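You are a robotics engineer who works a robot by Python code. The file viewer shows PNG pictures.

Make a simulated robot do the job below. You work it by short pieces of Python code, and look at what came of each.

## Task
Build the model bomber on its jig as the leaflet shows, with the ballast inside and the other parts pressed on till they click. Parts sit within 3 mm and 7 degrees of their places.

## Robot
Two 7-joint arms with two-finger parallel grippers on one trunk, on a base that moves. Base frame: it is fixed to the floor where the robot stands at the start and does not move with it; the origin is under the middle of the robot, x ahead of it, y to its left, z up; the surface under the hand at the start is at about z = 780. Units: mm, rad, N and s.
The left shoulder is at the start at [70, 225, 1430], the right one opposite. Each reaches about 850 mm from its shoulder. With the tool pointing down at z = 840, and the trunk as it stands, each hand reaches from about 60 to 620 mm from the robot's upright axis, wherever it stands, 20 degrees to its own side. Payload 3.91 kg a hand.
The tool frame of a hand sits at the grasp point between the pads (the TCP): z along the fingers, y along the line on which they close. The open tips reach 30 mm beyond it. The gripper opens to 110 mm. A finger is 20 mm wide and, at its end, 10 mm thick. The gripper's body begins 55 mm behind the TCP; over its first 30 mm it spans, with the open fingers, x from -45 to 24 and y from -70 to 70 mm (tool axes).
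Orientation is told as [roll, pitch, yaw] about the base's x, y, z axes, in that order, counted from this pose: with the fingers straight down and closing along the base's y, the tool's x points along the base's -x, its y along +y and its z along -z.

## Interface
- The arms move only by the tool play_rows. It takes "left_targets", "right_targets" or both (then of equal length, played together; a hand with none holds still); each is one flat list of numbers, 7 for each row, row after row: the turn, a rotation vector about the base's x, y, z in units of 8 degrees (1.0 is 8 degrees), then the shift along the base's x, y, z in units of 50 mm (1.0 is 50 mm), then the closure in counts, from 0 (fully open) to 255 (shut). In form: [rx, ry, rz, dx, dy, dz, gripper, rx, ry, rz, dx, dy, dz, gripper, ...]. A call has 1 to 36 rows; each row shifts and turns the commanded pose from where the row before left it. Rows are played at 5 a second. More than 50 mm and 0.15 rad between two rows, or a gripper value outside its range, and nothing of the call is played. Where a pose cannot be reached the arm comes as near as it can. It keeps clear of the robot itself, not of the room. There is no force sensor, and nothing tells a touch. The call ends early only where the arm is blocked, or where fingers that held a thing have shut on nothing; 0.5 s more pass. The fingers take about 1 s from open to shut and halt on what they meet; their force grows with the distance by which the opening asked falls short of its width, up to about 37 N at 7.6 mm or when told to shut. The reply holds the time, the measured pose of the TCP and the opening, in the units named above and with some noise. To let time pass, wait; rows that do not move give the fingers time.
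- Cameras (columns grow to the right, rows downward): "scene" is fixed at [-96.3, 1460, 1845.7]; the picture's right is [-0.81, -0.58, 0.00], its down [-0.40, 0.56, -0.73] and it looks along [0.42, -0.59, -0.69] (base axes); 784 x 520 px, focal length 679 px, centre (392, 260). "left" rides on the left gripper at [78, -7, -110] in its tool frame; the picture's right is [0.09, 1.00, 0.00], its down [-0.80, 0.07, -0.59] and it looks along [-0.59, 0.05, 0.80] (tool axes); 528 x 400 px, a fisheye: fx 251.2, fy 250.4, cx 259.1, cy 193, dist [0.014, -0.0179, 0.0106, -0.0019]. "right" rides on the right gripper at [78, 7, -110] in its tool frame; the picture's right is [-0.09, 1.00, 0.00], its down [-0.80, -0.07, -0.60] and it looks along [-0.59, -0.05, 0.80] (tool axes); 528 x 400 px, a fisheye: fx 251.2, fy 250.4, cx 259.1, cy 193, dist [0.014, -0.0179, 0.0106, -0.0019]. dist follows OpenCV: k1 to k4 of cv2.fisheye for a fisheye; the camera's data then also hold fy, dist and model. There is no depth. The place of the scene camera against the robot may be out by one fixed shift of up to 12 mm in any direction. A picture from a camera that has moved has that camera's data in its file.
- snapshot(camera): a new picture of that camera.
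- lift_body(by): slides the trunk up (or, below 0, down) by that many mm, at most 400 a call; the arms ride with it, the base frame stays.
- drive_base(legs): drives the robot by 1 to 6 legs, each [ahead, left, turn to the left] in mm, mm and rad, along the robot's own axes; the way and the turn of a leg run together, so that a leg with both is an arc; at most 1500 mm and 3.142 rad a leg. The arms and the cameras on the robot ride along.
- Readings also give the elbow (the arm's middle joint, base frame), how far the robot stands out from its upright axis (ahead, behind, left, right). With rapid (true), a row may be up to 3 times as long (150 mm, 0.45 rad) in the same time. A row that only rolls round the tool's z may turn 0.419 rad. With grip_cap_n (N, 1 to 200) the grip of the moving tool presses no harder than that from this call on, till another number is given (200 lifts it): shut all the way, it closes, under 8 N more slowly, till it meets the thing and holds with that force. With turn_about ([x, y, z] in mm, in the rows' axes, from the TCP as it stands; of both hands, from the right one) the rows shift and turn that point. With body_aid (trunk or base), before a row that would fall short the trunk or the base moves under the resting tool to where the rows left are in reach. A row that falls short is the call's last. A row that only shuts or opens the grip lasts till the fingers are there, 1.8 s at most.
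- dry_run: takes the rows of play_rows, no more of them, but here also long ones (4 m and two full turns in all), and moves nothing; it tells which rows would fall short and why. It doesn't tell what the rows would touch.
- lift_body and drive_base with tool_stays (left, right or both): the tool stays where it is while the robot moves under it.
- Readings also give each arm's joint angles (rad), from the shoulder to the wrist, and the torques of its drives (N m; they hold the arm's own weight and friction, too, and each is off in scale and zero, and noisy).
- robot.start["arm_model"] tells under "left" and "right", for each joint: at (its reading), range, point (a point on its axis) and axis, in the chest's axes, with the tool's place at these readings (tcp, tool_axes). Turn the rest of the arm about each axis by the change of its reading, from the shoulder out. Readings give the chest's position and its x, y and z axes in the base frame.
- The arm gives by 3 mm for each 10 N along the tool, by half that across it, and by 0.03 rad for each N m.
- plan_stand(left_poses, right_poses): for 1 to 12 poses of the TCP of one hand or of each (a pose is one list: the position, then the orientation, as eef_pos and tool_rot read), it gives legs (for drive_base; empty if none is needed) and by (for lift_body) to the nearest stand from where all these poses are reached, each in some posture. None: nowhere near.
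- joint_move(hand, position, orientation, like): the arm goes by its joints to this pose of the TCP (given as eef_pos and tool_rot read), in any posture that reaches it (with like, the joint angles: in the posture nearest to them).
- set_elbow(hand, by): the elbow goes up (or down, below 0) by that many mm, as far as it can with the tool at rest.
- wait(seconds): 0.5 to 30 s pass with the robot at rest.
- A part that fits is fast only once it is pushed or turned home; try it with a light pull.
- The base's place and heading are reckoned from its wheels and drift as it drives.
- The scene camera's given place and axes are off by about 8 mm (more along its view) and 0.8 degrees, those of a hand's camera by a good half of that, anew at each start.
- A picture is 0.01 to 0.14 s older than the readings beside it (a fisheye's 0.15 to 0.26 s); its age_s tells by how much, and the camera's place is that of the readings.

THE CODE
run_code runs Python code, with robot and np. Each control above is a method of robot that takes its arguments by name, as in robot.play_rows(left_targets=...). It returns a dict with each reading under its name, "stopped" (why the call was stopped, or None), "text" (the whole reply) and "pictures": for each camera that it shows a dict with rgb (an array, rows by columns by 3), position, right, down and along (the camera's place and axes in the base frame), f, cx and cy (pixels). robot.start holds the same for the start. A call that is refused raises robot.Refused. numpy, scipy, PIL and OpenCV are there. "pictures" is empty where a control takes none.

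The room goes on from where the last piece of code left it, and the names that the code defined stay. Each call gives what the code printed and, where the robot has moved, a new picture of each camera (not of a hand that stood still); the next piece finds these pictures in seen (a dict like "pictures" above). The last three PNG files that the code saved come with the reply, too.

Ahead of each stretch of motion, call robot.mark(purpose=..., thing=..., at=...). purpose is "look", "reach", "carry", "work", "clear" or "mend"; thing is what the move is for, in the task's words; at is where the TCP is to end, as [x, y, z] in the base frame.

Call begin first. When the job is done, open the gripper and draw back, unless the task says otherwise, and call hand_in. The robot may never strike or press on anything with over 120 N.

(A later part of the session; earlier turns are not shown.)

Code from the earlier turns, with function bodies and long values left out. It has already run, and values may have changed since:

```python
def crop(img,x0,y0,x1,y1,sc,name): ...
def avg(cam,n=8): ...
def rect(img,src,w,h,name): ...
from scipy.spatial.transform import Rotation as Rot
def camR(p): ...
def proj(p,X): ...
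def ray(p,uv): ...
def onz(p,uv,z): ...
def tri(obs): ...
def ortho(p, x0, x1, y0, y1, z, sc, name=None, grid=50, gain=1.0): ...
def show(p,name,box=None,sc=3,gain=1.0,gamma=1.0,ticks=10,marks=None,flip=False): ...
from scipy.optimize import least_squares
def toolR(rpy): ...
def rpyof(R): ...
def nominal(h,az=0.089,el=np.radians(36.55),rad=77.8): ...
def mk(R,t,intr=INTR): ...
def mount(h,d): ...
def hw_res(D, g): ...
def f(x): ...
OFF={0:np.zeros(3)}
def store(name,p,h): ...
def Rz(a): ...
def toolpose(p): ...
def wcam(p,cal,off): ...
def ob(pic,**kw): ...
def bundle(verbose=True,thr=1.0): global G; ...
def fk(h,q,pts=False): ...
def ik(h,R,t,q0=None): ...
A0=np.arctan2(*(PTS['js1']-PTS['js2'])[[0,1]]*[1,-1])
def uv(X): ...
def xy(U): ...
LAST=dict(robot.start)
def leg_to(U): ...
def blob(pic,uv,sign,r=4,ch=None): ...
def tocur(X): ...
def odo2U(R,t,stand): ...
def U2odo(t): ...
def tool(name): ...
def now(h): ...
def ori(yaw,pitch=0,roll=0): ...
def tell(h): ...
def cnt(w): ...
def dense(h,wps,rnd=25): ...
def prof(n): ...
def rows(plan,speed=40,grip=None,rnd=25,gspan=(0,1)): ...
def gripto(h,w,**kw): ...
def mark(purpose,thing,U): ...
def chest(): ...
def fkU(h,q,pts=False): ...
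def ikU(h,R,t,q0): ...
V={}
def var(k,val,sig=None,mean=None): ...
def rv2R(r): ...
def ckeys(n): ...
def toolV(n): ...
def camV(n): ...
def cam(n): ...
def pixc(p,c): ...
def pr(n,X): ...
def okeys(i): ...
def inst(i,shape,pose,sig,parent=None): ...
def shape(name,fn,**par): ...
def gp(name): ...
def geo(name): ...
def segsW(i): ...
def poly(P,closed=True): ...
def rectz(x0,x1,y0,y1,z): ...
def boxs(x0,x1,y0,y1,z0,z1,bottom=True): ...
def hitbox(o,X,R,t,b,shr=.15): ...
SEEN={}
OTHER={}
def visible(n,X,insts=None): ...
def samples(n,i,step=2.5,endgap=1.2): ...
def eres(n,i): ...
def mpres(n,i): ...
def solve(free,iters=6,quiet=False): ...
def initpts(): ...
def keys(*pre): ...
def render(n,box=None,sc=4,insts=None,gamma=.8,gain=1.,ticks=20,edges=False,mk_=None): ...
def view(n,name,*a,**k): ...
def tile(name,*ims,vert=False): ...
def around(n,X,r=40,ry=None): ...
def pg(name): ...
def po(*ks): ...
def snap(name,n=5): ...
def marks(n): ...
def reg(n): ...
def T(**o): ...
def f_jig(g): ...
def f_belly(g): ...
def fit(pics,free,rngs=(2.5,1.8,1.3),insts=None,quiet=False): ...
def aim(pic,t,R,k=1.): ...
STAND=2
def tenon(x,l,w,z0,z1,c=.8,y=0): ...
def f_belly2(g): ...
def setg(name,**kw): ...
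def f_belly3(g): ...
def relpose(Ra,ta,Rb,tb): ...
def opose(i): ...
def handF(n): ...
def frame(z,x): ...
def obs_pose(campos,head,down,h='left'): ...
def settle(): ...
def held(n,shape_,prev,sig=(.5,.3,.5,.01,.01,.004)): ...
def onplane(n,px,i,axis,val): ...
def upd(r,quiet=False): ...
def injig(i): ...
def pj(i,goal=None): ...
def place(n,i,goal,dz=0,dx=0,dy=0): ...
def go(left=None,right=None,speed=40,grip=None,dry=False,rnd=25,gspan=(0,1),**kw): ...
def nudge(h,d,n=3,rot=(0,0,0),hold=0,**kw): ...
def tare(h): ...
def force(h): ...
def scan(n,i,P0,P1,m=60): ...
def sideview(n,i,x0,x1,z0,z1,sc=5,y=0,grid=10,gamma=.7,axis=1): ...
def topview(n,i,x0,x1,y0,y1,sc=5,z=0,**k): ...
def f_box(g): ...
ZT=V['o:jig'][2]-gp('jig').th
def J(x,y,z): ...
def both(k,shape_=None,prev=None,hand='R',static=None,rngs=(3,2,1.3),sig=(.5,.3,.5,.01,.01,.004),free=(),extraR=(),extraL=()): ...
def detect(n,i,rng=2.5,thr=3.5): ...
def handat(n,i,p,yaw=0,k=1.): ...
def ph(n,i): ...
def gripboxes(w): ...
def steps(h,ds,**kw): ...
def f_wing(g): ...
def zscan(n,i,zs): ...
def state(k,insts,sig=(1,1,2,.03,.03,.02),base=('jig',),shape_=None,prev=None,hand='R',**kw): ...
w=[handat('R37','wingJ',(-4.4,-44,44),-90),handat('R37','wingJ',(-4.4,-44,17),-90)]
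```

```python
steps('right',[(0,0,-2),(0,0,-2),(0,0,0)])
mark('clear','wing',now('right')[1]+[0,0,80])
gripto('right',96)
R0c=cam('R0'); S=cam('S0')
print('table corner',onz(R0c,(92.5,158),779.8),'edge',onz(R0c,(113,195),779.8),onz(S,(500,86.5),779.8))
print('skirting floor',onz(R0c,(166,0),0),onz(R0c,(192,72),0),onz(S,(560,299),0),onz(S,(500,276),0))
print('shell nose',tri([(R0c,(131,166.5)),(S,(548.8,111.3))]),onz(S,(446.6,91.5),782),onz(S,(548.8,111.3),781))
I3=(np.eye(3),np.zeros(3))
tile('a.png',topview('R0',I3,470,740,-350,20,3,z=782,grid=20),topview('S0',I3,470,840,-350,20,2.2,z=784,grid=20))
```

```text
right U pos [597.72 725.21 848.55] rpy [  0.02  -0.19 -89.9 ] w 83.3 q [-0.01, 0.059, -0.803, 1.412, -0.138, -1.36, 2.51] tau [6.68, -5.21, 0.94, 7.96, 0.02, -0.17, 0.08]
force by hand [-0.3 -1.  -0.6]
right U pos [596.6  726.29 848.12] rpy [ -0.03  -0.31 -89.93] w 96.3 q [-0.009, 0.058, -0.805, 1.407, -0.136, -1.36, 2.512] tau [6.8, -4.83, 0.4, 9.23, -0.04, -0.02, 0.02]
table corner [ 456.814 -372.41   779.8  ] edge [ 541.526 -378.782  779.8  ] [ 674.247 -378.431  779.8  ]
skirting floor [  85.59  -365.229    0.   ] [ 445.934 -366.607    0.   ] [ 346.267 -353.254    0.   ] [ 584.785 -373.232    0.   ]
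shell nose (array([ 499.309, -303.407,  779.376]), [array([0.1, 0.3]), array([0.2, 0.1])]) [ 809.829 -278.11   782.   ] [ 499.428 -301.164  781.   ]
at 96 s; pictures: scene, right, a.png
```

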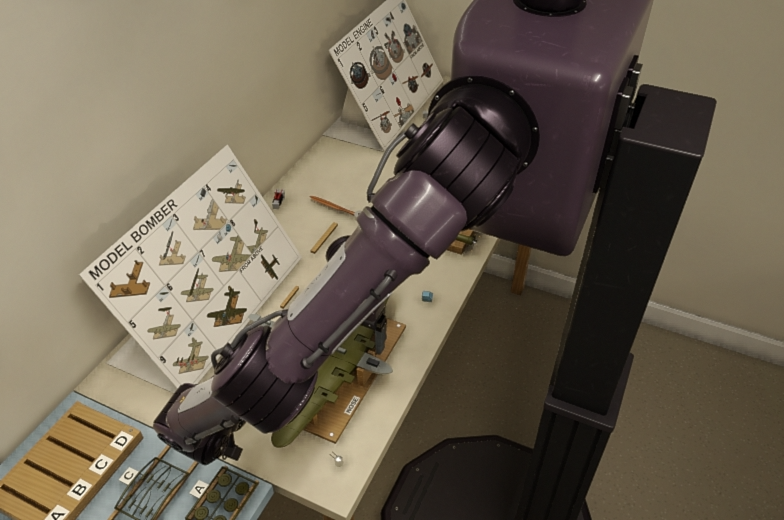

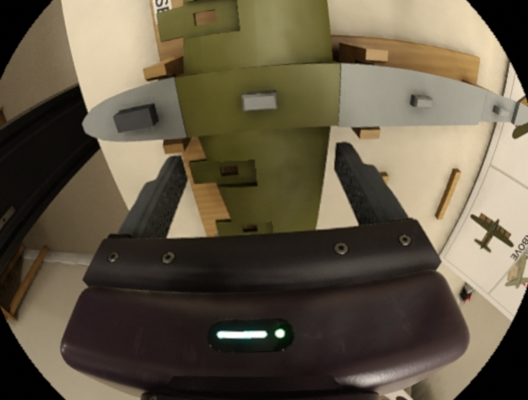

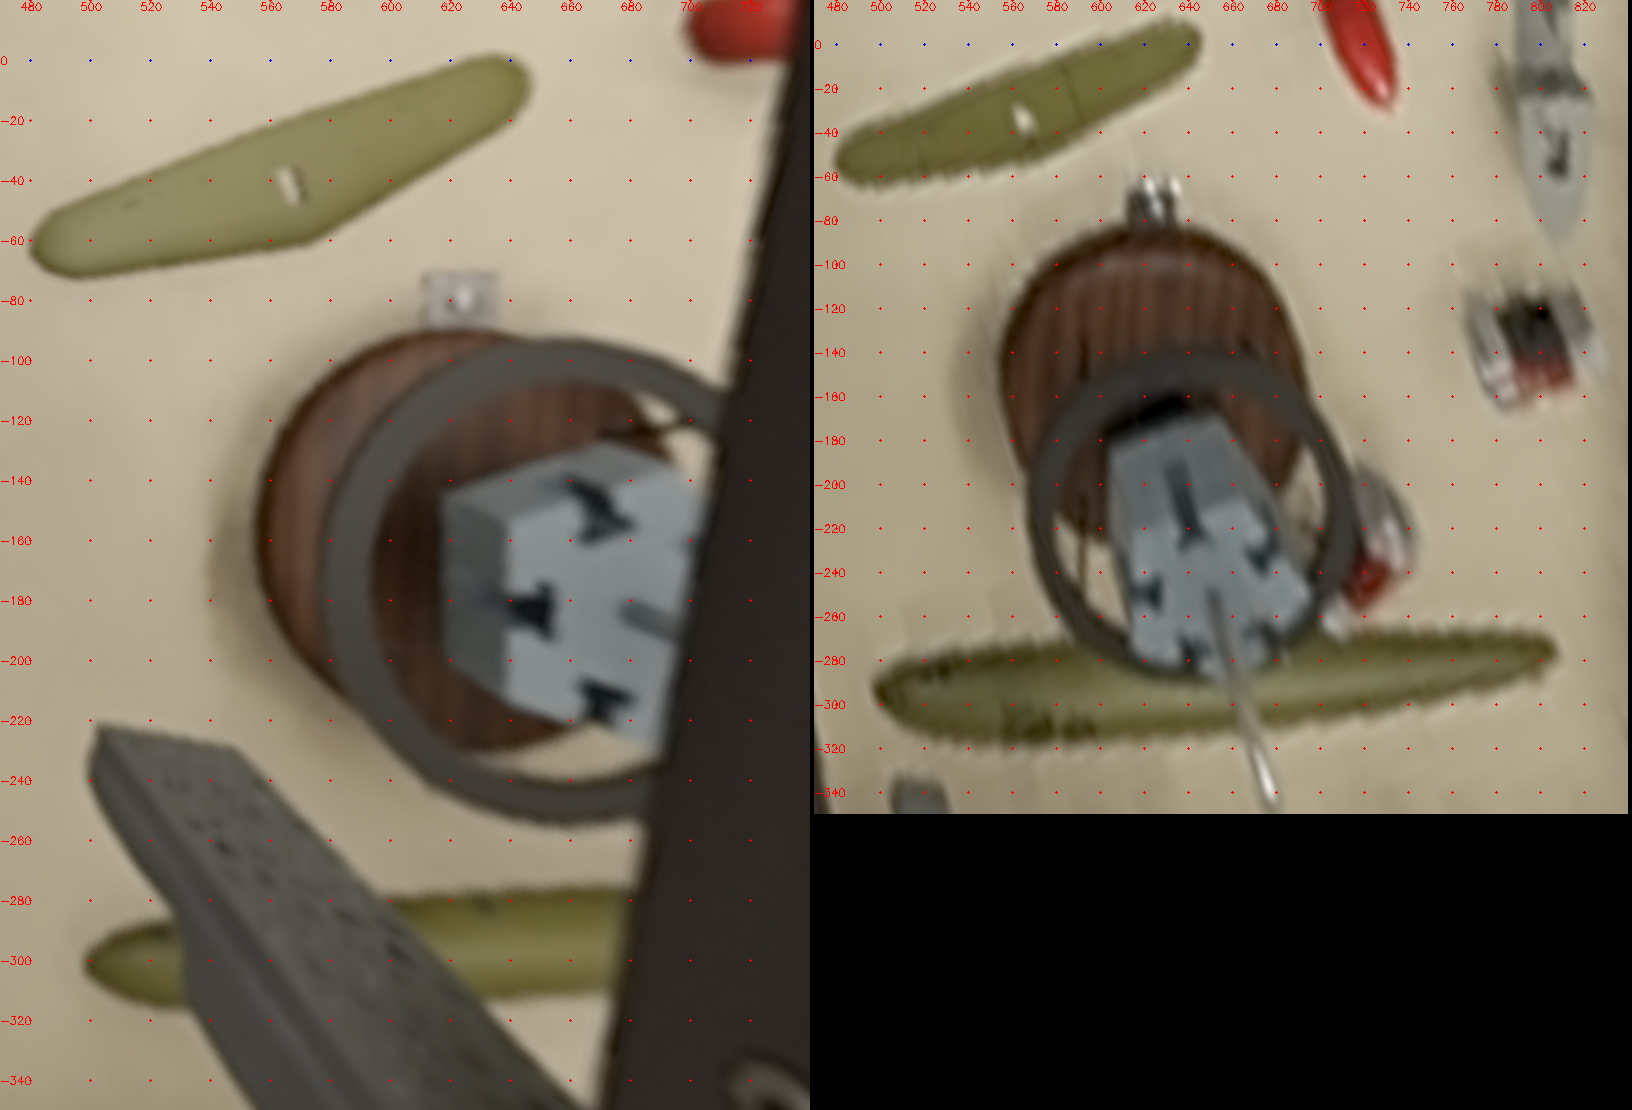

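```python
d=ray(S,(495,89)); o=S['position']; print('shaft top',o+d*(-160-o[1])/d[1])
def baseU(): x,y,th=LAST['robot x, y, heading']; R,t=odo2U(Rz(th),[x,y,0],STAND); return t[:2],np.degrees(np.arctan2(R[1,0],R[0,0]))
print(baseU())
sh=np.array([0,baseU()[0][1]-25,0])
R_,t_=now('right')
wr=[(t_+[0,0,45],None),(np.array([565,-262,945])+sh,ori(5))]
wl=[((640,890,925),None),(np.array([560,-10,930])+sh,ori(19))]
go(right=wr,left=wl,dry=True)
go(right=wr+[(np.array([645,-295,812])+sh,None)],dry=True)
go(right=wr,left=wl+[(np.array([567,-42,812])+sh,None)],dry=True)
```

```text
shaft top [ 627.337 -160.     895.491]
(array([278.137, 697.522]), np.float64(0.3967180908908109))
20 right hand would fall short: row 19 (row 19: the arm would meet the robot's body; short by 9.0 mm and 0.035 rad; another posture of the arm reaches the last pose; with body_aid the robot looks for a place from which the rows are i
20 every row is in reach
23 right hand would fall short: row 22 (row 22: the arm would meet the robot's body; short by 6.0 mm and 0.035 rad; another posture of the arm reaches the last pose; with body_aid the robot looks for a place from which the rows are i
at 96 s; pictures: scene
```

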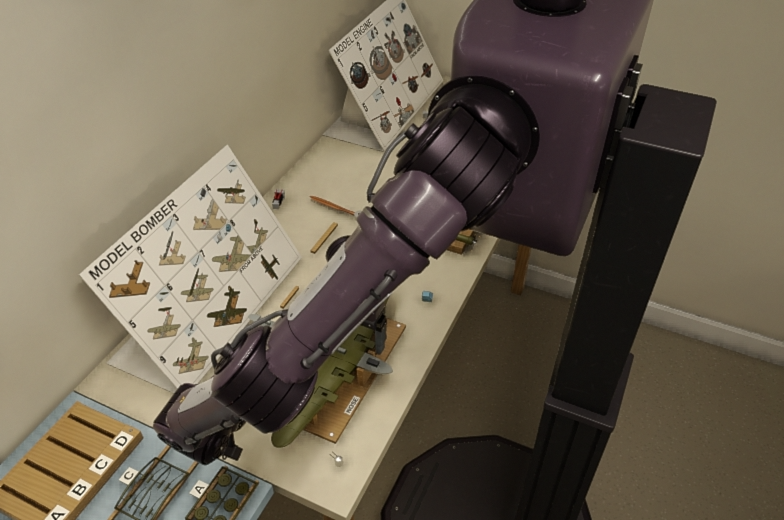

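```python
wr=[(t_+[0,0,45],None),(np.array([570,-255,925])+sh,ori(5))]
mark('reach','tailplane (left hand) and upper fuselage (right hand)',(567,-42,812))
go(right=wr,left=wl,grip={'right':52,'left':62},gspan=(.3,1)); settle()
def elb(h): return odo2U(np.eye(3),LAST[h+'_elbow'],STAND)[1]
print(elb('left'),elb('right'),LAST['stands out'])
state(40,['bellyJ','wingJ'])
view('L40','a.png',None,2.5,ticks=0);view('R40','b.png',(0,0,528,260),3,ticks=0)
```

```text
left U pos [560.66 662.15 930.54] rpy [ 0.07  0.2  19.13] w 62.2 q [-0.098, 0.082, -0.771, 1.714, -0.475, -1.588, 1.581] tau [5.01, -5.73, 0.69, 7.42, 0.22, -0.1, 0.0]
right U pos [568.49 414.8  927.13] rpy [0.27 0.4  5.06] w 51.5 q [-0.335, -0.124, 0.489, 1.904, -1.276, -1.517, 0.688] tau [3.15, 0.5, 0.54, 8.4, -0.07, -0.03, 0.01]
[ 331.133  932.872 1133.   ] [ 264.086  504.467 1147.1  ] [345.0, 265.0, 302.0, 388.0]
cost 195 / 632
c:L40 [ 0.36  0.65  0.84 -0.05 -0.15 -0.14] sd [0.33 0.21 0.28 0.08 0.13 0.07]
c:R40 [ 0.65  1.86  0.3  -0.02 -0.29 -0.08] sd [0.45 0.35 0.69 0.1  0.09 0.06]
bellyJ_40 in jig [-19.23  -0.36  48.29] deg [-0.06 -0.34 -1.01]
wingJ_40 in jig [-58.99   0.65  47.79] deg [-0.04 -0.01 -0.29]
rel [-39.77   0.31  -0.26] [0.02 0.33 0.72]
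at 102 s; pictures: scene, right, left, a.png, b.png
```

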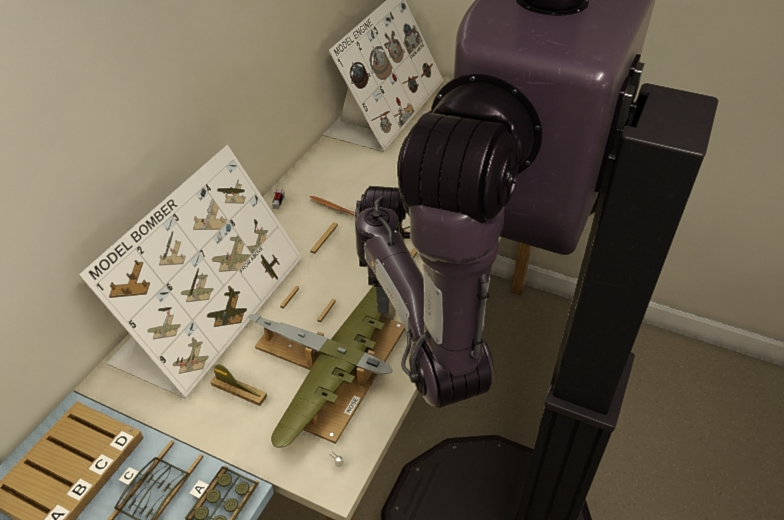

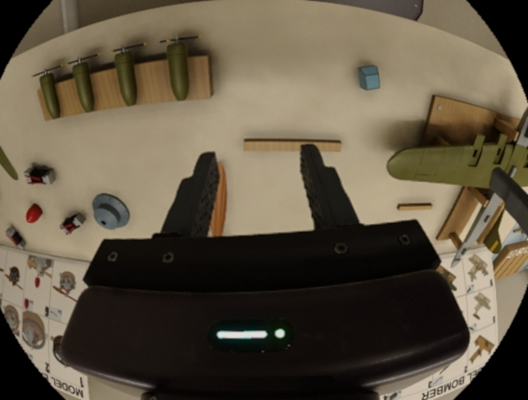

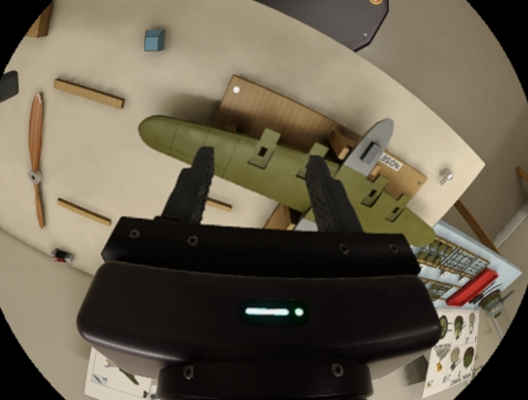

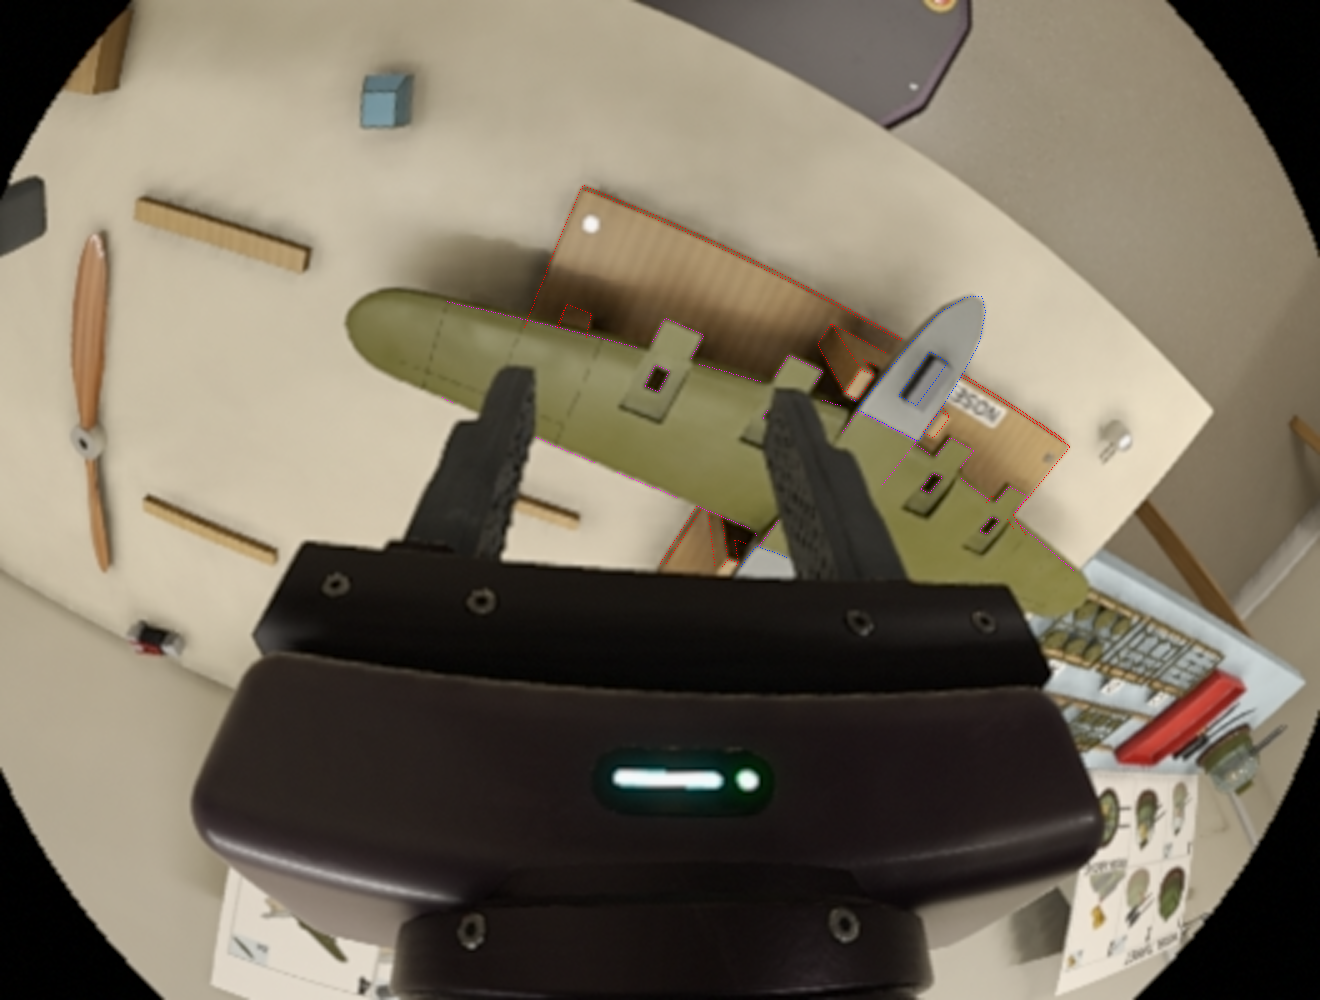

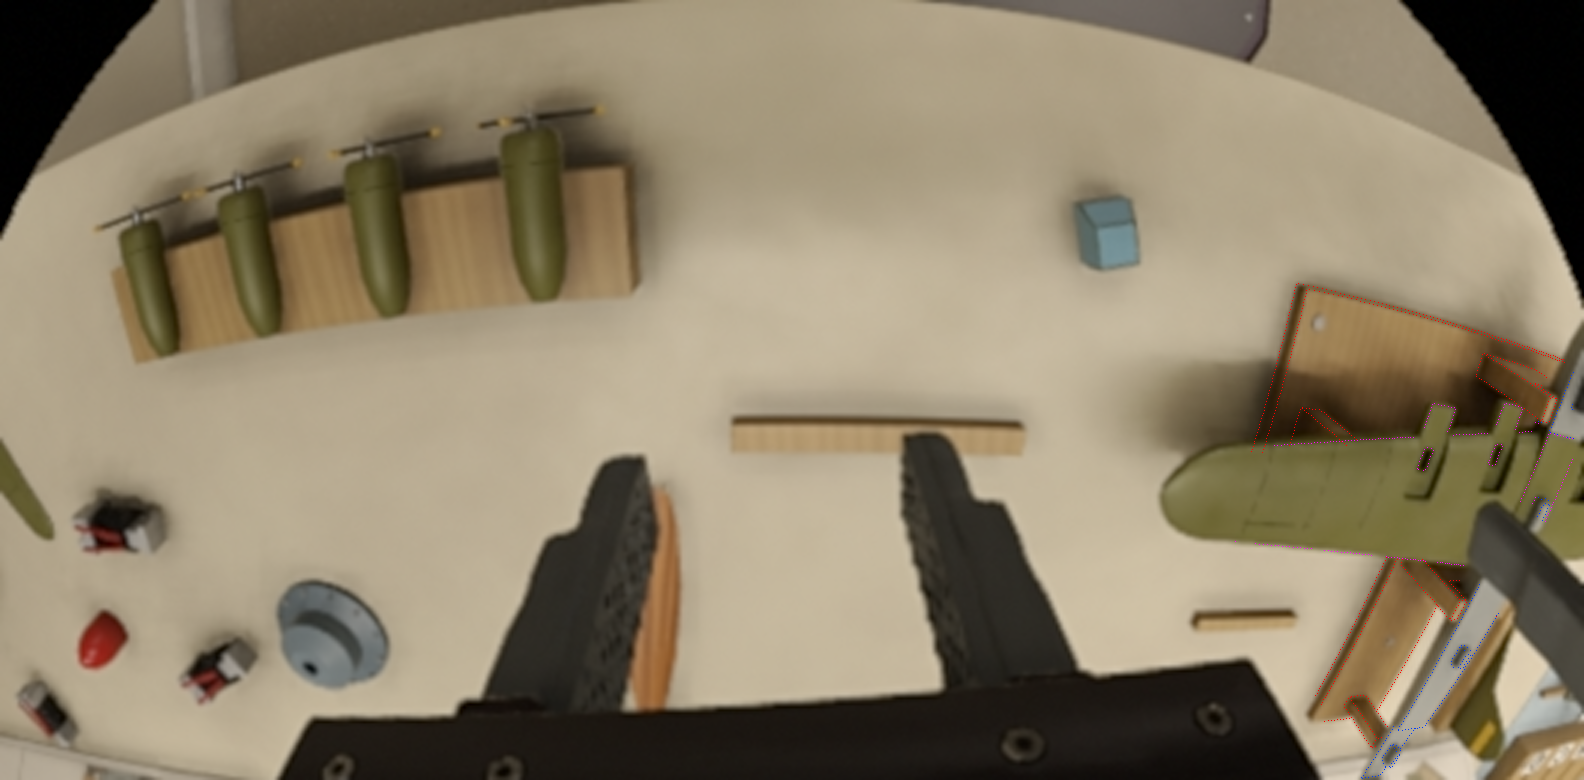

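```python
q=np.array(LAST['right_joint angles']); print(fkU('right',q)[2]-sh)
for j5 in (-1.2,-.8,-.4,0,.4):
    C,c=chest()
    def f(q):
        R,t,_=fkU('right',q); return np.r_[t-(np.array([645,-295,812])+sh),200*Rot.from_matrix(R@ori(5).T).as_rotvec(),50*(q[4]-j5)]
    s=least_squares(f,q); P=fkU('right',s.x)[2]-sh; print(np.round(s.x,2),round(s.cost,2),'elbow',P[3],'j5',P[4])
```

```text
[[ 346.209 -133.722 1435.261]
 [ 346.319 -203.72  1435.098]
 [ 317.06  -192.13  1350.755]
 [ 265.02  -174.523 1147.137]
 [ 514.089 -312.072 1121.163]
 [ 567.573 -259.594 1117.376]
 [ 567.428 -259.302 1062.376]]
[ 0.08  0.64 -0.44  1.26 -0.97 -0.78  1.19] 80.12 elbow [ 384.25  -375.184 1191.07 ] j5 [ 635.141 -347.408 1057.234]
[-0.1   0.37 -0.01  1.3  -0.8  -1.06  0.69] 0.0 elbow [ 338.89  -310.171 1154.026] j5 [ 598.564 -340.94  1038.903]
[-0.15  0.11  0.22  1.37 -0.4  -1.22  0.09] 0.0 elbow [ 320.735 -239.743 1137.72 ] j5 [ 575.731 -307.315 1027.985]
[-0.14 -0.04  0.3   1.39 -0.   -1.25 -0.38] 0.0 elbow [ 324.663 -197.025 1135.315] j5 [ 577.006 -274.256 1025.817]
[-0.07 -0.17  0.38  1.37  0.4  -1.22 -0.86] 0.0 elbow [ 345.332 -159.425 1137.746] j5 [ 594.459 -246.148 1027.992]
at 102 s; pictures: none, as the robot has not moved
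```

```python
r=upd(robot.set_elbow(hand='right',by=-20)); tell('right'); print(elb('right'),LAST['stands out'])
```

```text
right U pos [568.38 414.93 927.01] rpy [0.29 0.41 5.06] w 51.5 q [-0.335, -0.126, 0.489, 1.904, -1.276, -1.517, 0.688] tau [3.81, 0.9, 0.38, 8.11, -0.06, -0.04, 0.02]
[ 264.086  504.467 1147.1  ] [345.0, 265.0, 302.0, 388.0]
at 103 s; pictures: scene
```

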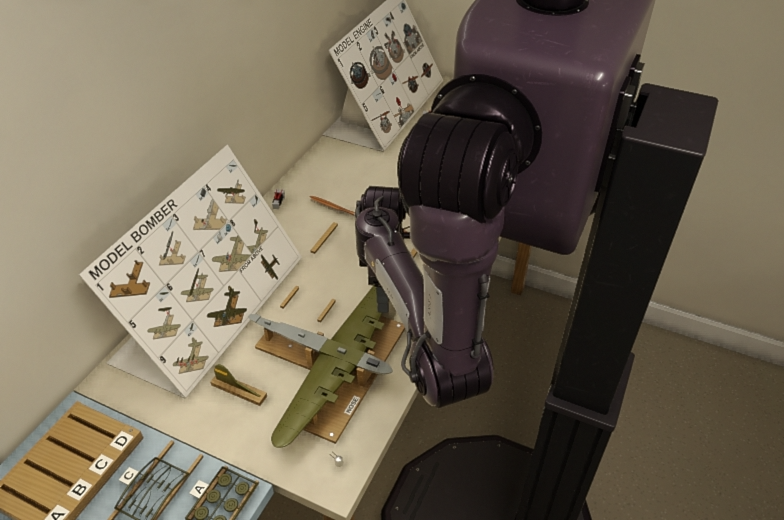

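```python
def ik5(h,t,R,j5):
    q=np.array(LAST[h+'_joint angles']); q0=q.copy(); q0[6]+=(q[4]-j5)*(1 if h=='right' else 1); q0[4]=j5
    def f(q):
        Rq,tq,_=fkU(h,q); return np.r_[tq-t,200*Rot.from_matrix(Rq@R.T).as_rotvec(),50*(q[4]-j5)]
    s=least_squares(f,q0); return s.x,s.cost
tgt=np.array([575,-258,912])+sh
for j5 in (-.4,-.2,0):
    qq,c=ik5('right',tgt,ori(5),j5); print(np.round(qq,2),c,fkU('right',qq)[2][[3,4]]-sh)
    for s in (.25,.5,.75): R,t,_=fkU('right',q+s*(qq-q)); print('   ',np.round(t-sh),np.round(np.degrees(rpyof(R))))
```

```text
[-0.46 -0.09  0.29  1.93 -0.4  -1.46  0.01] 1.057492297513147e-23 [[ 232.231 -180.557 1157.911]
 [ 500.804 -265.422 1109.994]]
    [ 573. -256.  924.] [1. 0. 5.]
    [ 577. -255.  920.] [ 1. -0.  5.]
    [ 577. -256.  916.] [ 0. -0.  5.]
[-0.47 -0.1   0.25  1.94 -0.2  -1.46 -0.16] 2.9928108353828176e-26 [[ 229.463 -177.672 1159.324]
 [ 500.606 -252.971 1109.913]]
    [ 576. -255.  924.] [ 1. -0.  5.]
    [ 580. -255.  920.] [ 1. -0.  5.]
    [ 580. -256.  916.] [ 0. -0.  5.]
[-0.47 -0.11  0.21  1.95  0.   -1.47 -0.32] 1.1121249676704473e-26 [[ 228.778 -175.698 1159.809]
 [ 502.454 -240.805 1109.889]]
    [ 579. -255.  924.] [ 1. -0.  5.]
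    [ 584. -254.  920.] [ 1. -0.  5.]
    [ 583. -256.  916.] [ 1. -0.  5.]
at 103 s; pictures: none, as the robot has not moved
```

```python
def jmove(h,t,R,like):
    Ro=Rz(A0-OFF[STAND][2])@R
    r=upd(robot.joint_move(hand=h,position=[float(x) for x in U2odo(t)],orientation=[float(x) for x in rpyof(Ro)],like=[float(x) for x in like])); tell(h)
qq,c=ik5('right',tgt,ori(5),-.25); jmove('right',tgt,ori(5),qq); print(elb('right'),LAST['stands out'])
if LAST['stands out'][3]<360:
    lg=leg_to((282,28)); print(lg)
    r=upd(robot.drive_base(legs=[lg]))
    STAND=3; OFF[3]=OFF[2].copy(); var('s:3',OFF[2],[15,15,.02]); settle(); print(baseU())
    snap('L41');snap('R41'); tell('left');tell('right')
    view('L41','a.png',(0,0,528,260),3,mk_=marks('L41'));view('R41','b.png',(0,0,528,260),3,mk_=marks('R41'))
```

```text
right U pos [573.74 413.65 912.21] rpy [0.26 0.04 5.04] w 51.5 q [-0.466, -0.117, 0.283, 1.948, -0.269, -1.463, -0.124] tau [2.11, 0.15, 0.45, 8.93, 0.02, -0.13, 0.01]
[ 231.865  500.388 1159.7  ] [344.0, 265.0, 301.0, 342.0]
[-3.7765521448734236, -679.1996987314316, -0.008739992700941224]
(array([272.306,  21.511]), np.float64(-0.23353548375309524))
left U pos [551.73 -18.26 930.33] rpy [ 0.1   0.06 18.78] w 62.2 q [-0.096, 0.082, -0.77, 1.714, -0.475, -1.588, 1.581] tau [4.74, -6.19, 0.85, 7.97, 0.23, -0.08, -0.01]
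right U pos [ 565.1  -266.93  911.88] rpy [0.17 0.07 4.64] w 51.5 q [-0.466, -0.117, 0.283, 1.948, -0.271, -1.464, -0.124] tau [2.52, 0.4, 0.41, 9.0, -0.05, -0.07, 0.04]
at 110 s; pictures: scene, right, left, a.png, b.png
```

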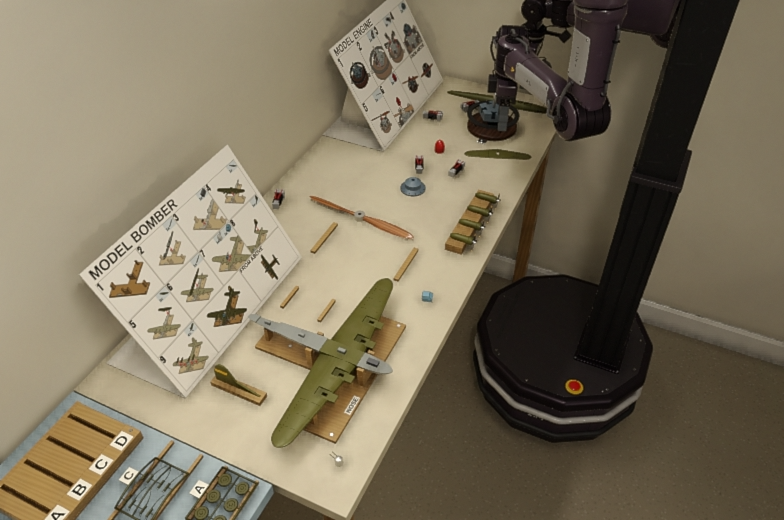

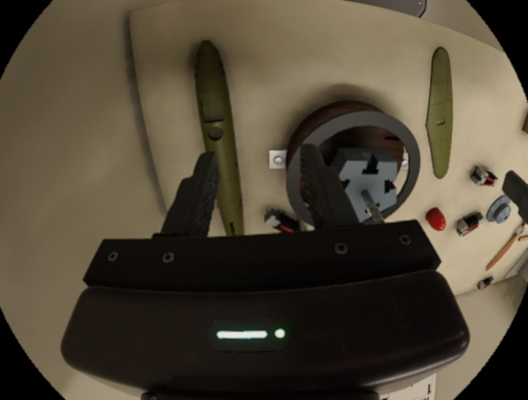

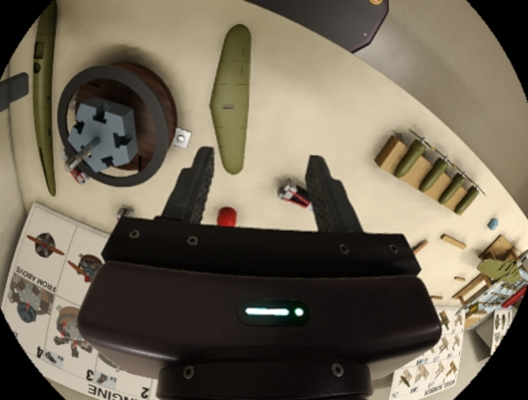

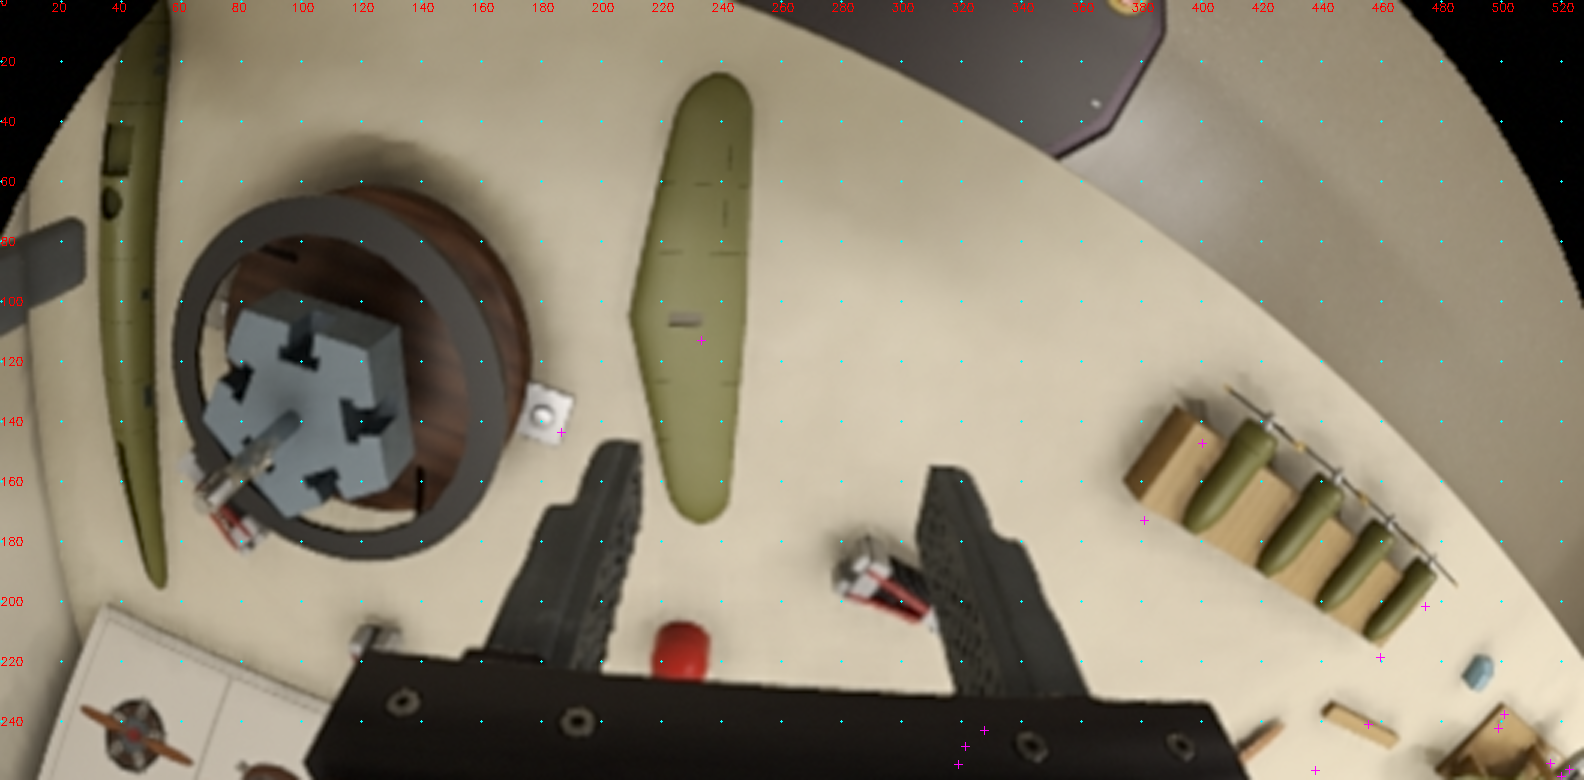

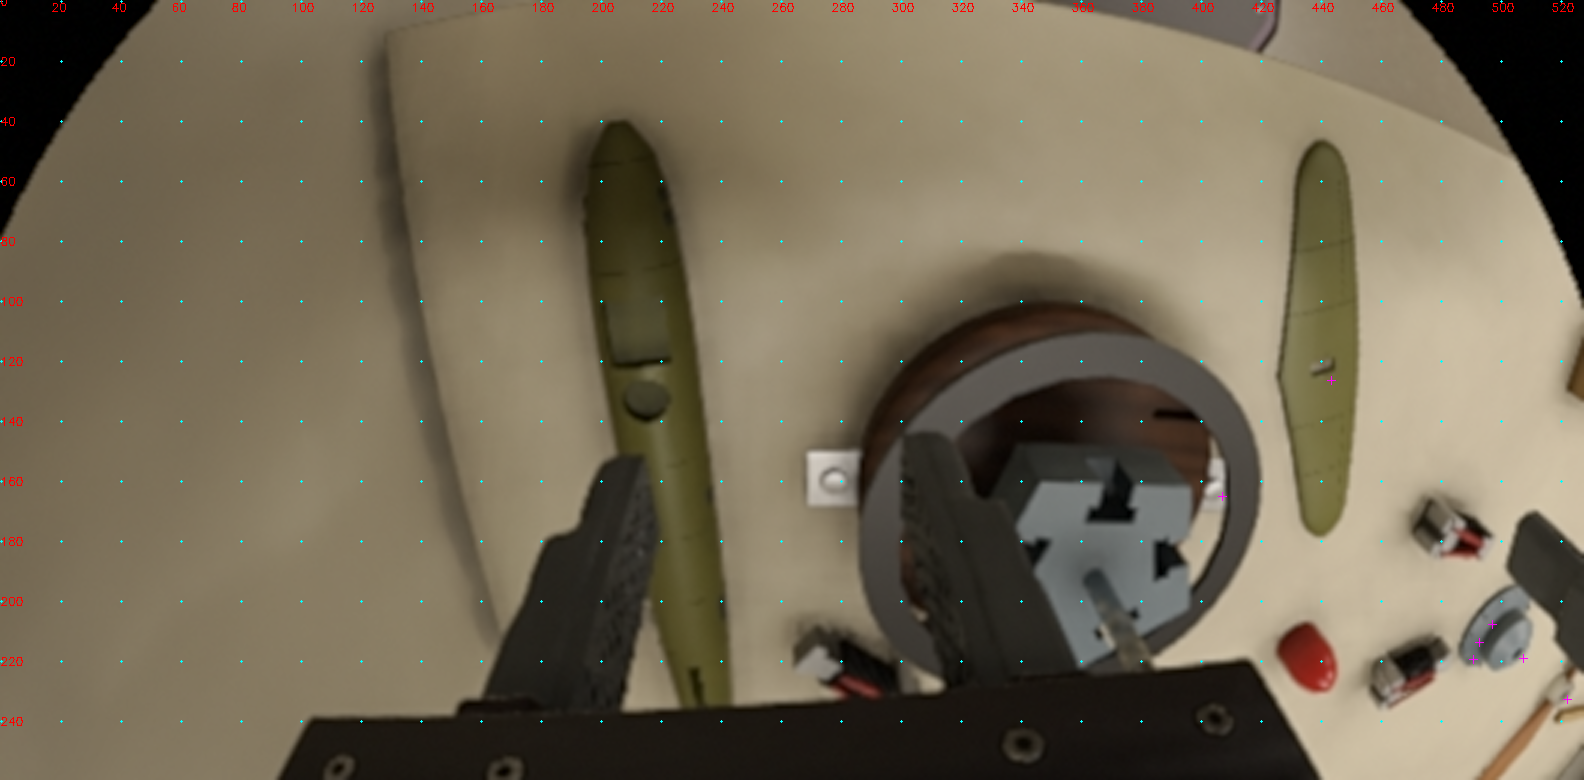

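```python
ob('L41',tph=(228,106.2),clip=(180.6,137.8),ebNR=(396.3,141,1),ebFR=(377.5,166.3),ebFL=(459.5,214.7))
ob('R41',tph=(440.3,122),cone=(505.8,217.3),tNR=(128.3,11,1)); ob('R0',tNR=(92.5,158,1))
initpts(); solve(['s:3','c:L41','c:R41','p:tph','p:clip','p:tNR'],8); print(V['s:3'],V['p:tph'],V['p:clip'],V['p:tNR']); po('c:L41','c:R41'); print(baseU())
a=onz(cam('L41'),(239.5,23.7),781);b=onz(cam('L41'),(232.8,174),781); yw=np.arctan2(*(b-a)[[1,0]])+np.pi/2; TF=(Rz(yw),np.r_[V['p:tph'][:2],ZT]); print(np.degrees(yw))
n_=onz(cam('R41'),(206.7,39.5),780.5); t_=onz(cam('L41'),(53,195.5),781); ys=np.arctan2(*(t_-n_)[[1,0]]); print(n_,t_,np.linalg.norm(t_-n_),np.degrees(ys)); SF=(Rz(ys),np.r_[(n_+Rz(ys)@[146,0,0])[:2],ZT])
tile('a.png',topview('L41',TF,-35,35,-95,95,5,z=1.5),topview('R41',TF,-35,35,-95,95,5,z=1.5),topview('R0',TF,-35,35,-95,95,5,z=1.5))
tile('b.png',topview('R41',SF,-155,175,-30,30,4.7,z=0,gamma=.5),topview('R41',SF,-155,175,-30,30,4.7,z=14,gamma=.5),topview('L41',SF,-155,175,-30,30,4.7,z=14,gamma=.5),topview('L41',SF,-155,175,-30,30,4.7,z=0,gamma=.5),vert=True)
```

```text
cost 8 / 41
[ 0.156 -0.366 -0.003] [568.08  -41.281 779.483] [626.897 -80.89  776.275] [ 456.593 -378.141  776.256]
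c:L41 [-0.04 -0.04  0.91  0.01  0.   -0.06] sd [1.22 1.29 0.85 0.17 0.22 0.19]
c:R41 [ 0.09  0.14 -0.36  0.05 -0.05  0.04] sd [1.22 1.29 1.02 0.16 0.22 0.18]
(array([277.168,  31.796]), np.float64(-0.3197409607895385))
109.49563760607398
[ 497.542 -301.949  780.5  ] [ 808.81  -284.149  781.   ] 311.7772838481163 3.272962920347946
at 110 s; pictures: a.png, b.png
```

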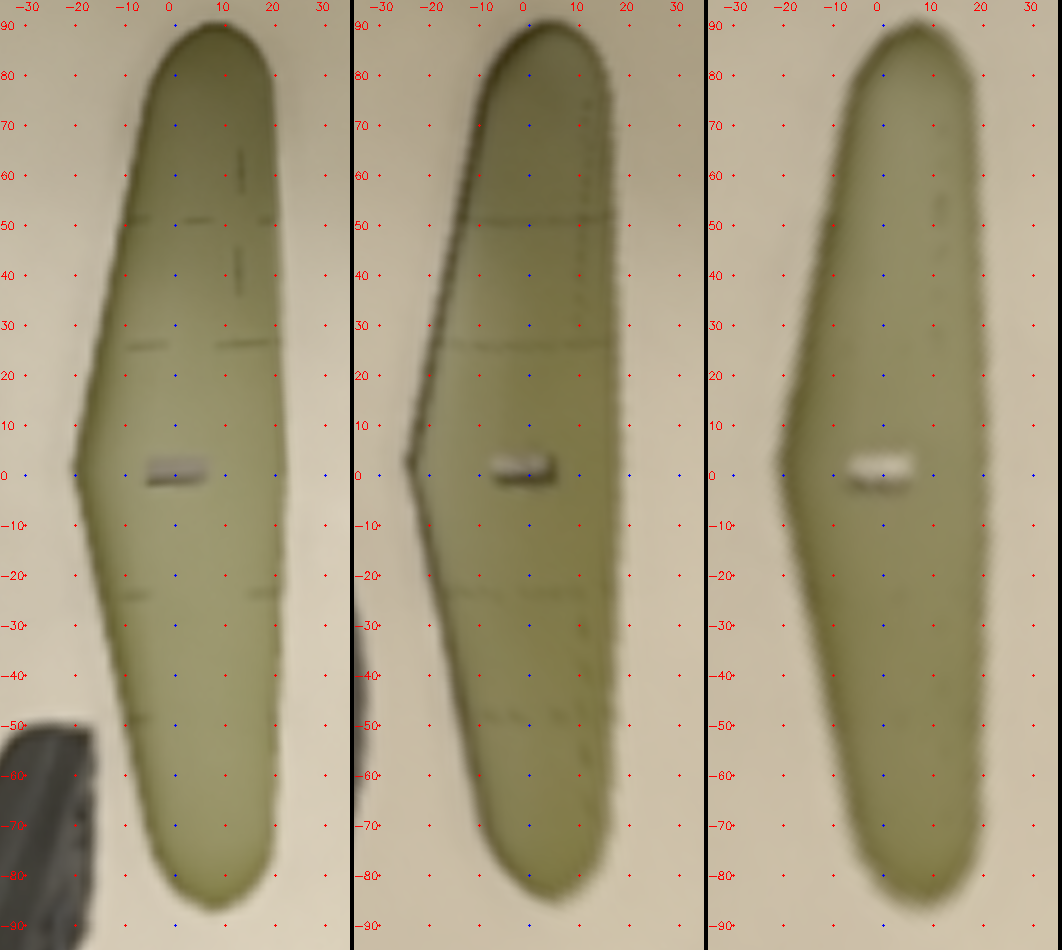

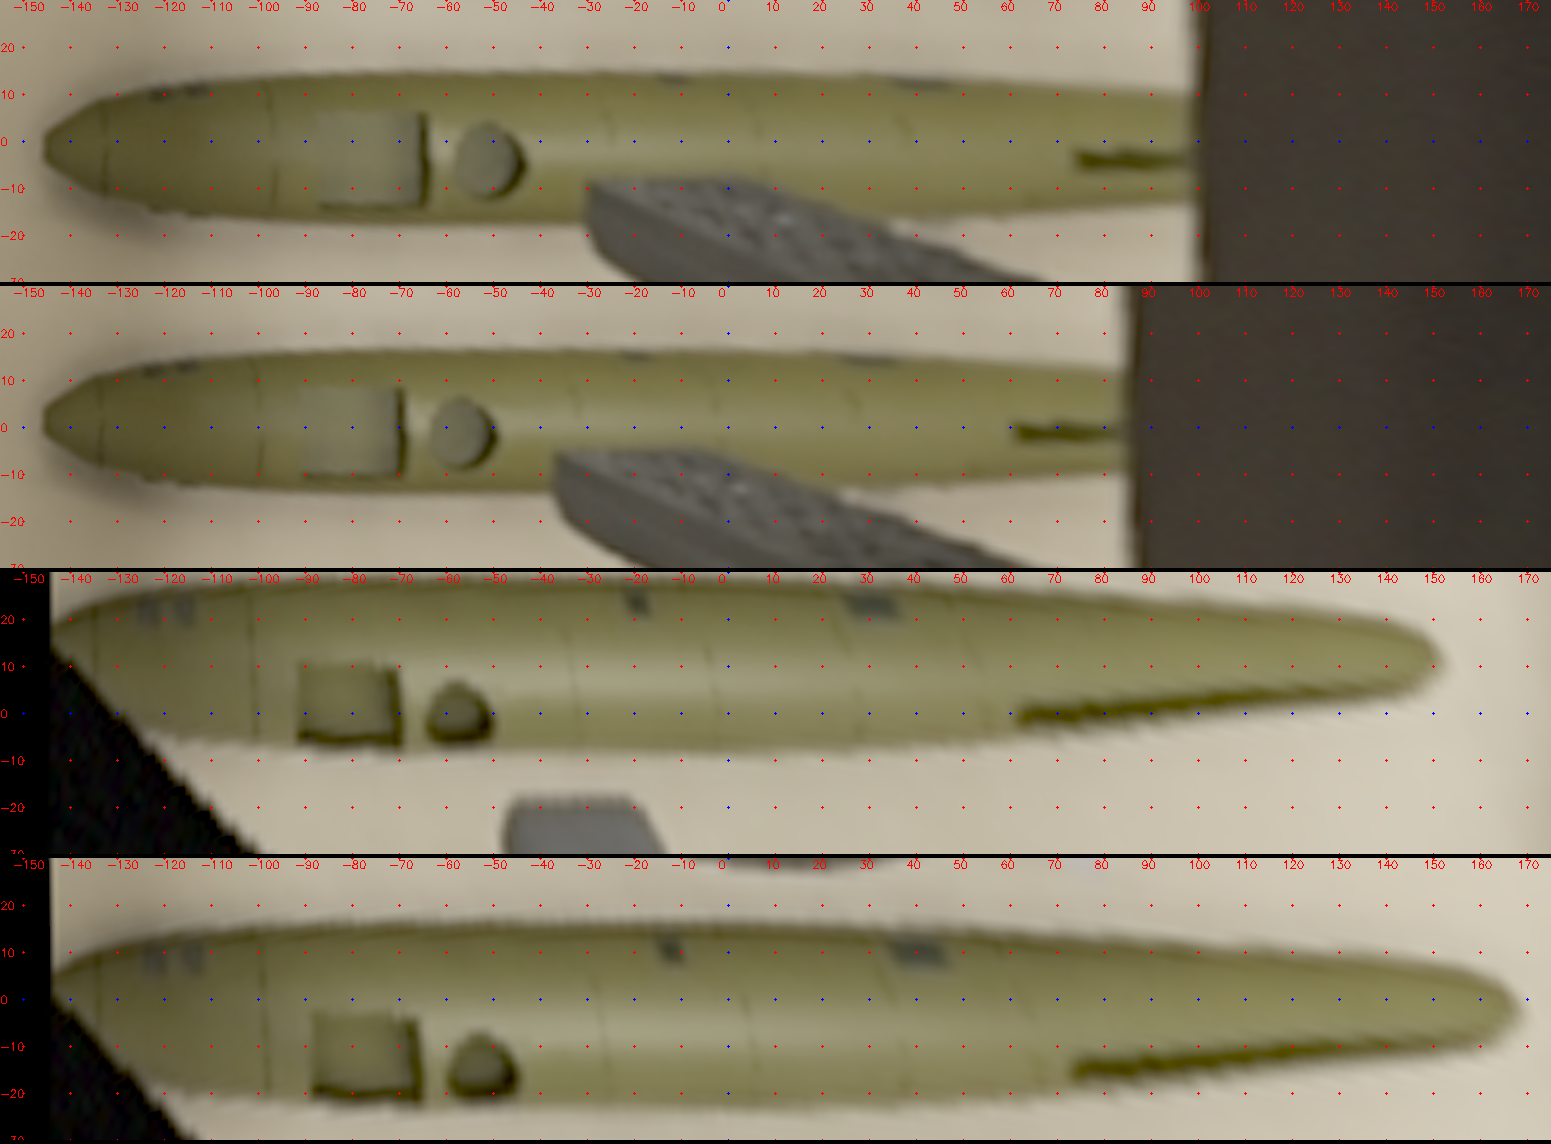

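```python
def f_tail(g):
    half=[(g.ax,0),(g.lx,70),(g.l2,79),(g.l3,85),(g.mx,g.my),(g.t3,85),(g.t2,79),(g.tx,70),(g.t0,0)]
    s=poly([(x,y,g.ze) for x,y in half]+[(x,-y,g.ze) for x,y in half[-2:0:-1]])+rectz(-g.hl,g.hl,-g.hw,g.hw,g.H)
    return s,[(g.ax+(g.lx-g.ax)*y/70+.7,g.tx-.5,-y,y,0,g.ze) for y in (12,25,40,55,70)]+[(0,16,-82,82,0,g.ze)]
shape('tail',f_tail,ax=-21,lx=-6.3,l2=-3.7,l3=1,mx=8,my=88.7,t3=15,t2=18.5,tx=19.5,t0=22,ze=(1,.5),hl=(6.3,.5),hw=(2.8,.5),H=(3.9,.4))
inst('tail0','tail',[*(TF[1]+TF[0]@[0.3,1.5,0]),0,0,yw],[3,3,1,1e-3,1e-3,.03])
XS=[-142,-134,-120,-100,-80,-50,-20,0,25,50,75,100,125,147,160]
def f_shell(g):
    ws=[getattr(g,'w%d'%j) for j in range(len(XS))]; half=[(g.xN,2)]+list(zip(XS,ws))+[(g.xT,3.5)]
    s=poly([(x,y,0) for x,y in half]+[(x,-y,0) for x,y in half[::-1]])
    s+=poly([(g.c0,-g.cw,g.cz),(g.c1,-g.cw,g.cz),(g.c1,g.cw,g.cz),(g.c0,g.cw,g.cz)])
    dome=lambda y,H:H*np.sqrt(1-(y/17)**2)
    s+=poly([(g.c1,y,dome(y,g.H1)) for y in np.linspace(-g.cw,g.cw,5)],False)+poly([(g.c0,y,dome(y,g.H0)) for y in np.linspace(-g.cw,g.cw,5)],False)
    an=np.arange(10)*np.pi/5; r=g.tr*1.03
    s+=poly([(g.tx+r*np.cos(a),r*np.sin(a),dome(r*np.sin(a),g.H1)) for a in an])+poly([(g.tx+r*np.cos(a),r*np.sin(a),g.tz) for a in an])
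    s+=poly([(g.s0,-g.sw,g.sz0),(g.s1,-g.sw,g.sz1),(g.s1,g.sw,g.sz1),(g.s0,g.sw,g.sz0)])
    b=[]
    for (xa,ya),(xb,yb) in zip(half,half[1:]):
        w=min(ya,yb); b+=[(xa-.2,xb+.2,-w+.3,w-.3,.1,w*.25),(xa-.2,xb+.2,-w*.8,w*.8,.1,w*.55)]
    b+=[(g.c0-8,g.c0,-g.cw,g.cw,1,dome(g.cw*.7,g.H0)),(g.c1,g.tx-g.tr*.5,-g.tr,g.tr,1,g.H1-2.5)]
    return s,b
W0=[5.5,10.3,13.7,15.5,16.4,16.7,16.7,16.7,16.5,15.6,14.2,12.4,10.8,9.3,7.2]
shape('shell',f_shell,xN=(-145.7,.3),xT=(168,.7),**{'w%d'%j:(w,.7) for j,w in enumerate(W0)},c0=-91.5,c1=-69.5,cw=(9.7,1),cz=(12,1.5),H0=(15,1.5),H1=(16,1),tx=-57.5,tr=(7.4,.7),tz=(12,1.5),s0=61,s1=147,sw=(1.7,.5),sz0=(14,1.5),sz1=(9,1.5))
inst('shell0','shell',[*(SF[1]+SF[0]@[0,-1,0]),0,0,ys],[3,3,1,1e-3,1e-3,.03])
SEEN['L41']=['tail0'];SEEN['R41']=['tail0','shell0'];SEEN['R0']=['tail0'];OTHER['L41']=['R41'];OTHER['R41']=['L41']
fr=['s:3','c:L41','c:R41','c:R0','p:tph','p:clip','p:tNR','o:tail0','o:shell0']
fit(['L41','R41','R0'],fr,(4,3,2)); fit(['L41','R41','R0'],fr+['g:tail'],(2,1.3)); po(*fr[1:4],'o:tail0','o:shell0'); pg('tail')
wl=[handat('L41','tail0',(0,0,50),-90,.7)]; wr=[handat('R41','shell0',(-22,0,115),0,.7),handat('R41','shell0',(0,0,58),0,.7)]; print(wl[0][0],wr[1][0])
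go(left=wl,right=wr,speed=20,rnd=15); settle(); print(LAST['stands out'],baseU())
snap('L42');snap('R42'); SEEN['L42']=['tail0'];SEEN['R42']=['shell0']
fit(['L42','R42'],['c:L42','c:R42'],(5,3,2)); po('c:L42','c:R42')
view('L42','a.png',(100,0,400,240),4,ticks=0);view('R42','b.png',(100,0,400,240),4,ticks=0,gamma=.5)
```

```text
cost 157 / 489
cost 96 / 506
c:L41 [ 0.64 -1.54  0.77  0.04  0.06  0.05] sd [1.16 1.15 0.64 0.15 0.2  0.17]
c:R41 [-0.58  1.65 -0.52 -0.03 -0.36 -0.01] sd [1.16 1.15 0.7  0.13 0.16 0.16]
c:R0 [-0.3   1.53  0.67 -0.22 -0.07  0.  ] sd [0.79 0.75 0.83 0.1  0.14 0.08]
o:tail0 [567.18 -41.4  778.82   0.    -0.02 109.7 ] sd [0.62 0.63 0.76 0.06 0.06 0.12]
o:shell0 [ 643.12 -293.16  780.01   -0.01    0.01    3.11] sd [1.12 0.99 0.78 0.06 0.06 0.18]
tail {'ax': (-22.0, 0.34), 'lx': (-8.08, 0.34), 'l2': (-5.71, 0.51), 'l3': (-1.44, 0.75), 'mx': (7.28, 0.65), 'my': (90.6, 0.53), 't3': (15.59, 0.75), 't2': (18.58, 0.51), 'tx': (19.51, 0.34), 't0': (21.52, 0.34), 'ze': (0.79, 0.38), 'hl': (6.01, 0.27), 'hw': (2.89, 0.18), 'H': (3.86, 0.34)}
[566.737 -40.322 828.278] [ 643.531 -294.318  838.37 ]
left U pos [567.55 -40.59 828.51] rpy [-0.01  0.22 19.77] w 62.2 q [0.094, 0.021, -0.958, 1.257, -0.321, -1.281, 1.616] tau [5.95, -6.74, 1.89, 7.15, 0.17, -0.08, -0.03]
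right U pos [ 642.96 -295.09  838.35] rpy [0.14 0.03 3.25] w 51.5 q [-0.169, 0.003, 0.302, 1.489, -0.223, -1.321, -0.143] tau [7.47, 2.22, 0.53, 8.39, 0.0, 0.01, 0.02]
[418.0, 265.0, 291.0, 380.0] (array([277.129,  32.489]), np.float64(-0.2938597557523403))
cost 136 / 363
c:L42 [ 0.48 -1.39  0.49 -0.01 -0.1   0.18] sd [0.21 0.2  0.2  0.22 0.19 0.05]
c:R42 [-2.18  1.89  2.55  0.23 -0.33 -0.05] sd [0.16 0.19 0.29 0.18 0.17 0.03]
at 113 s; pictures: scene, right, left, a.png, b.png
```

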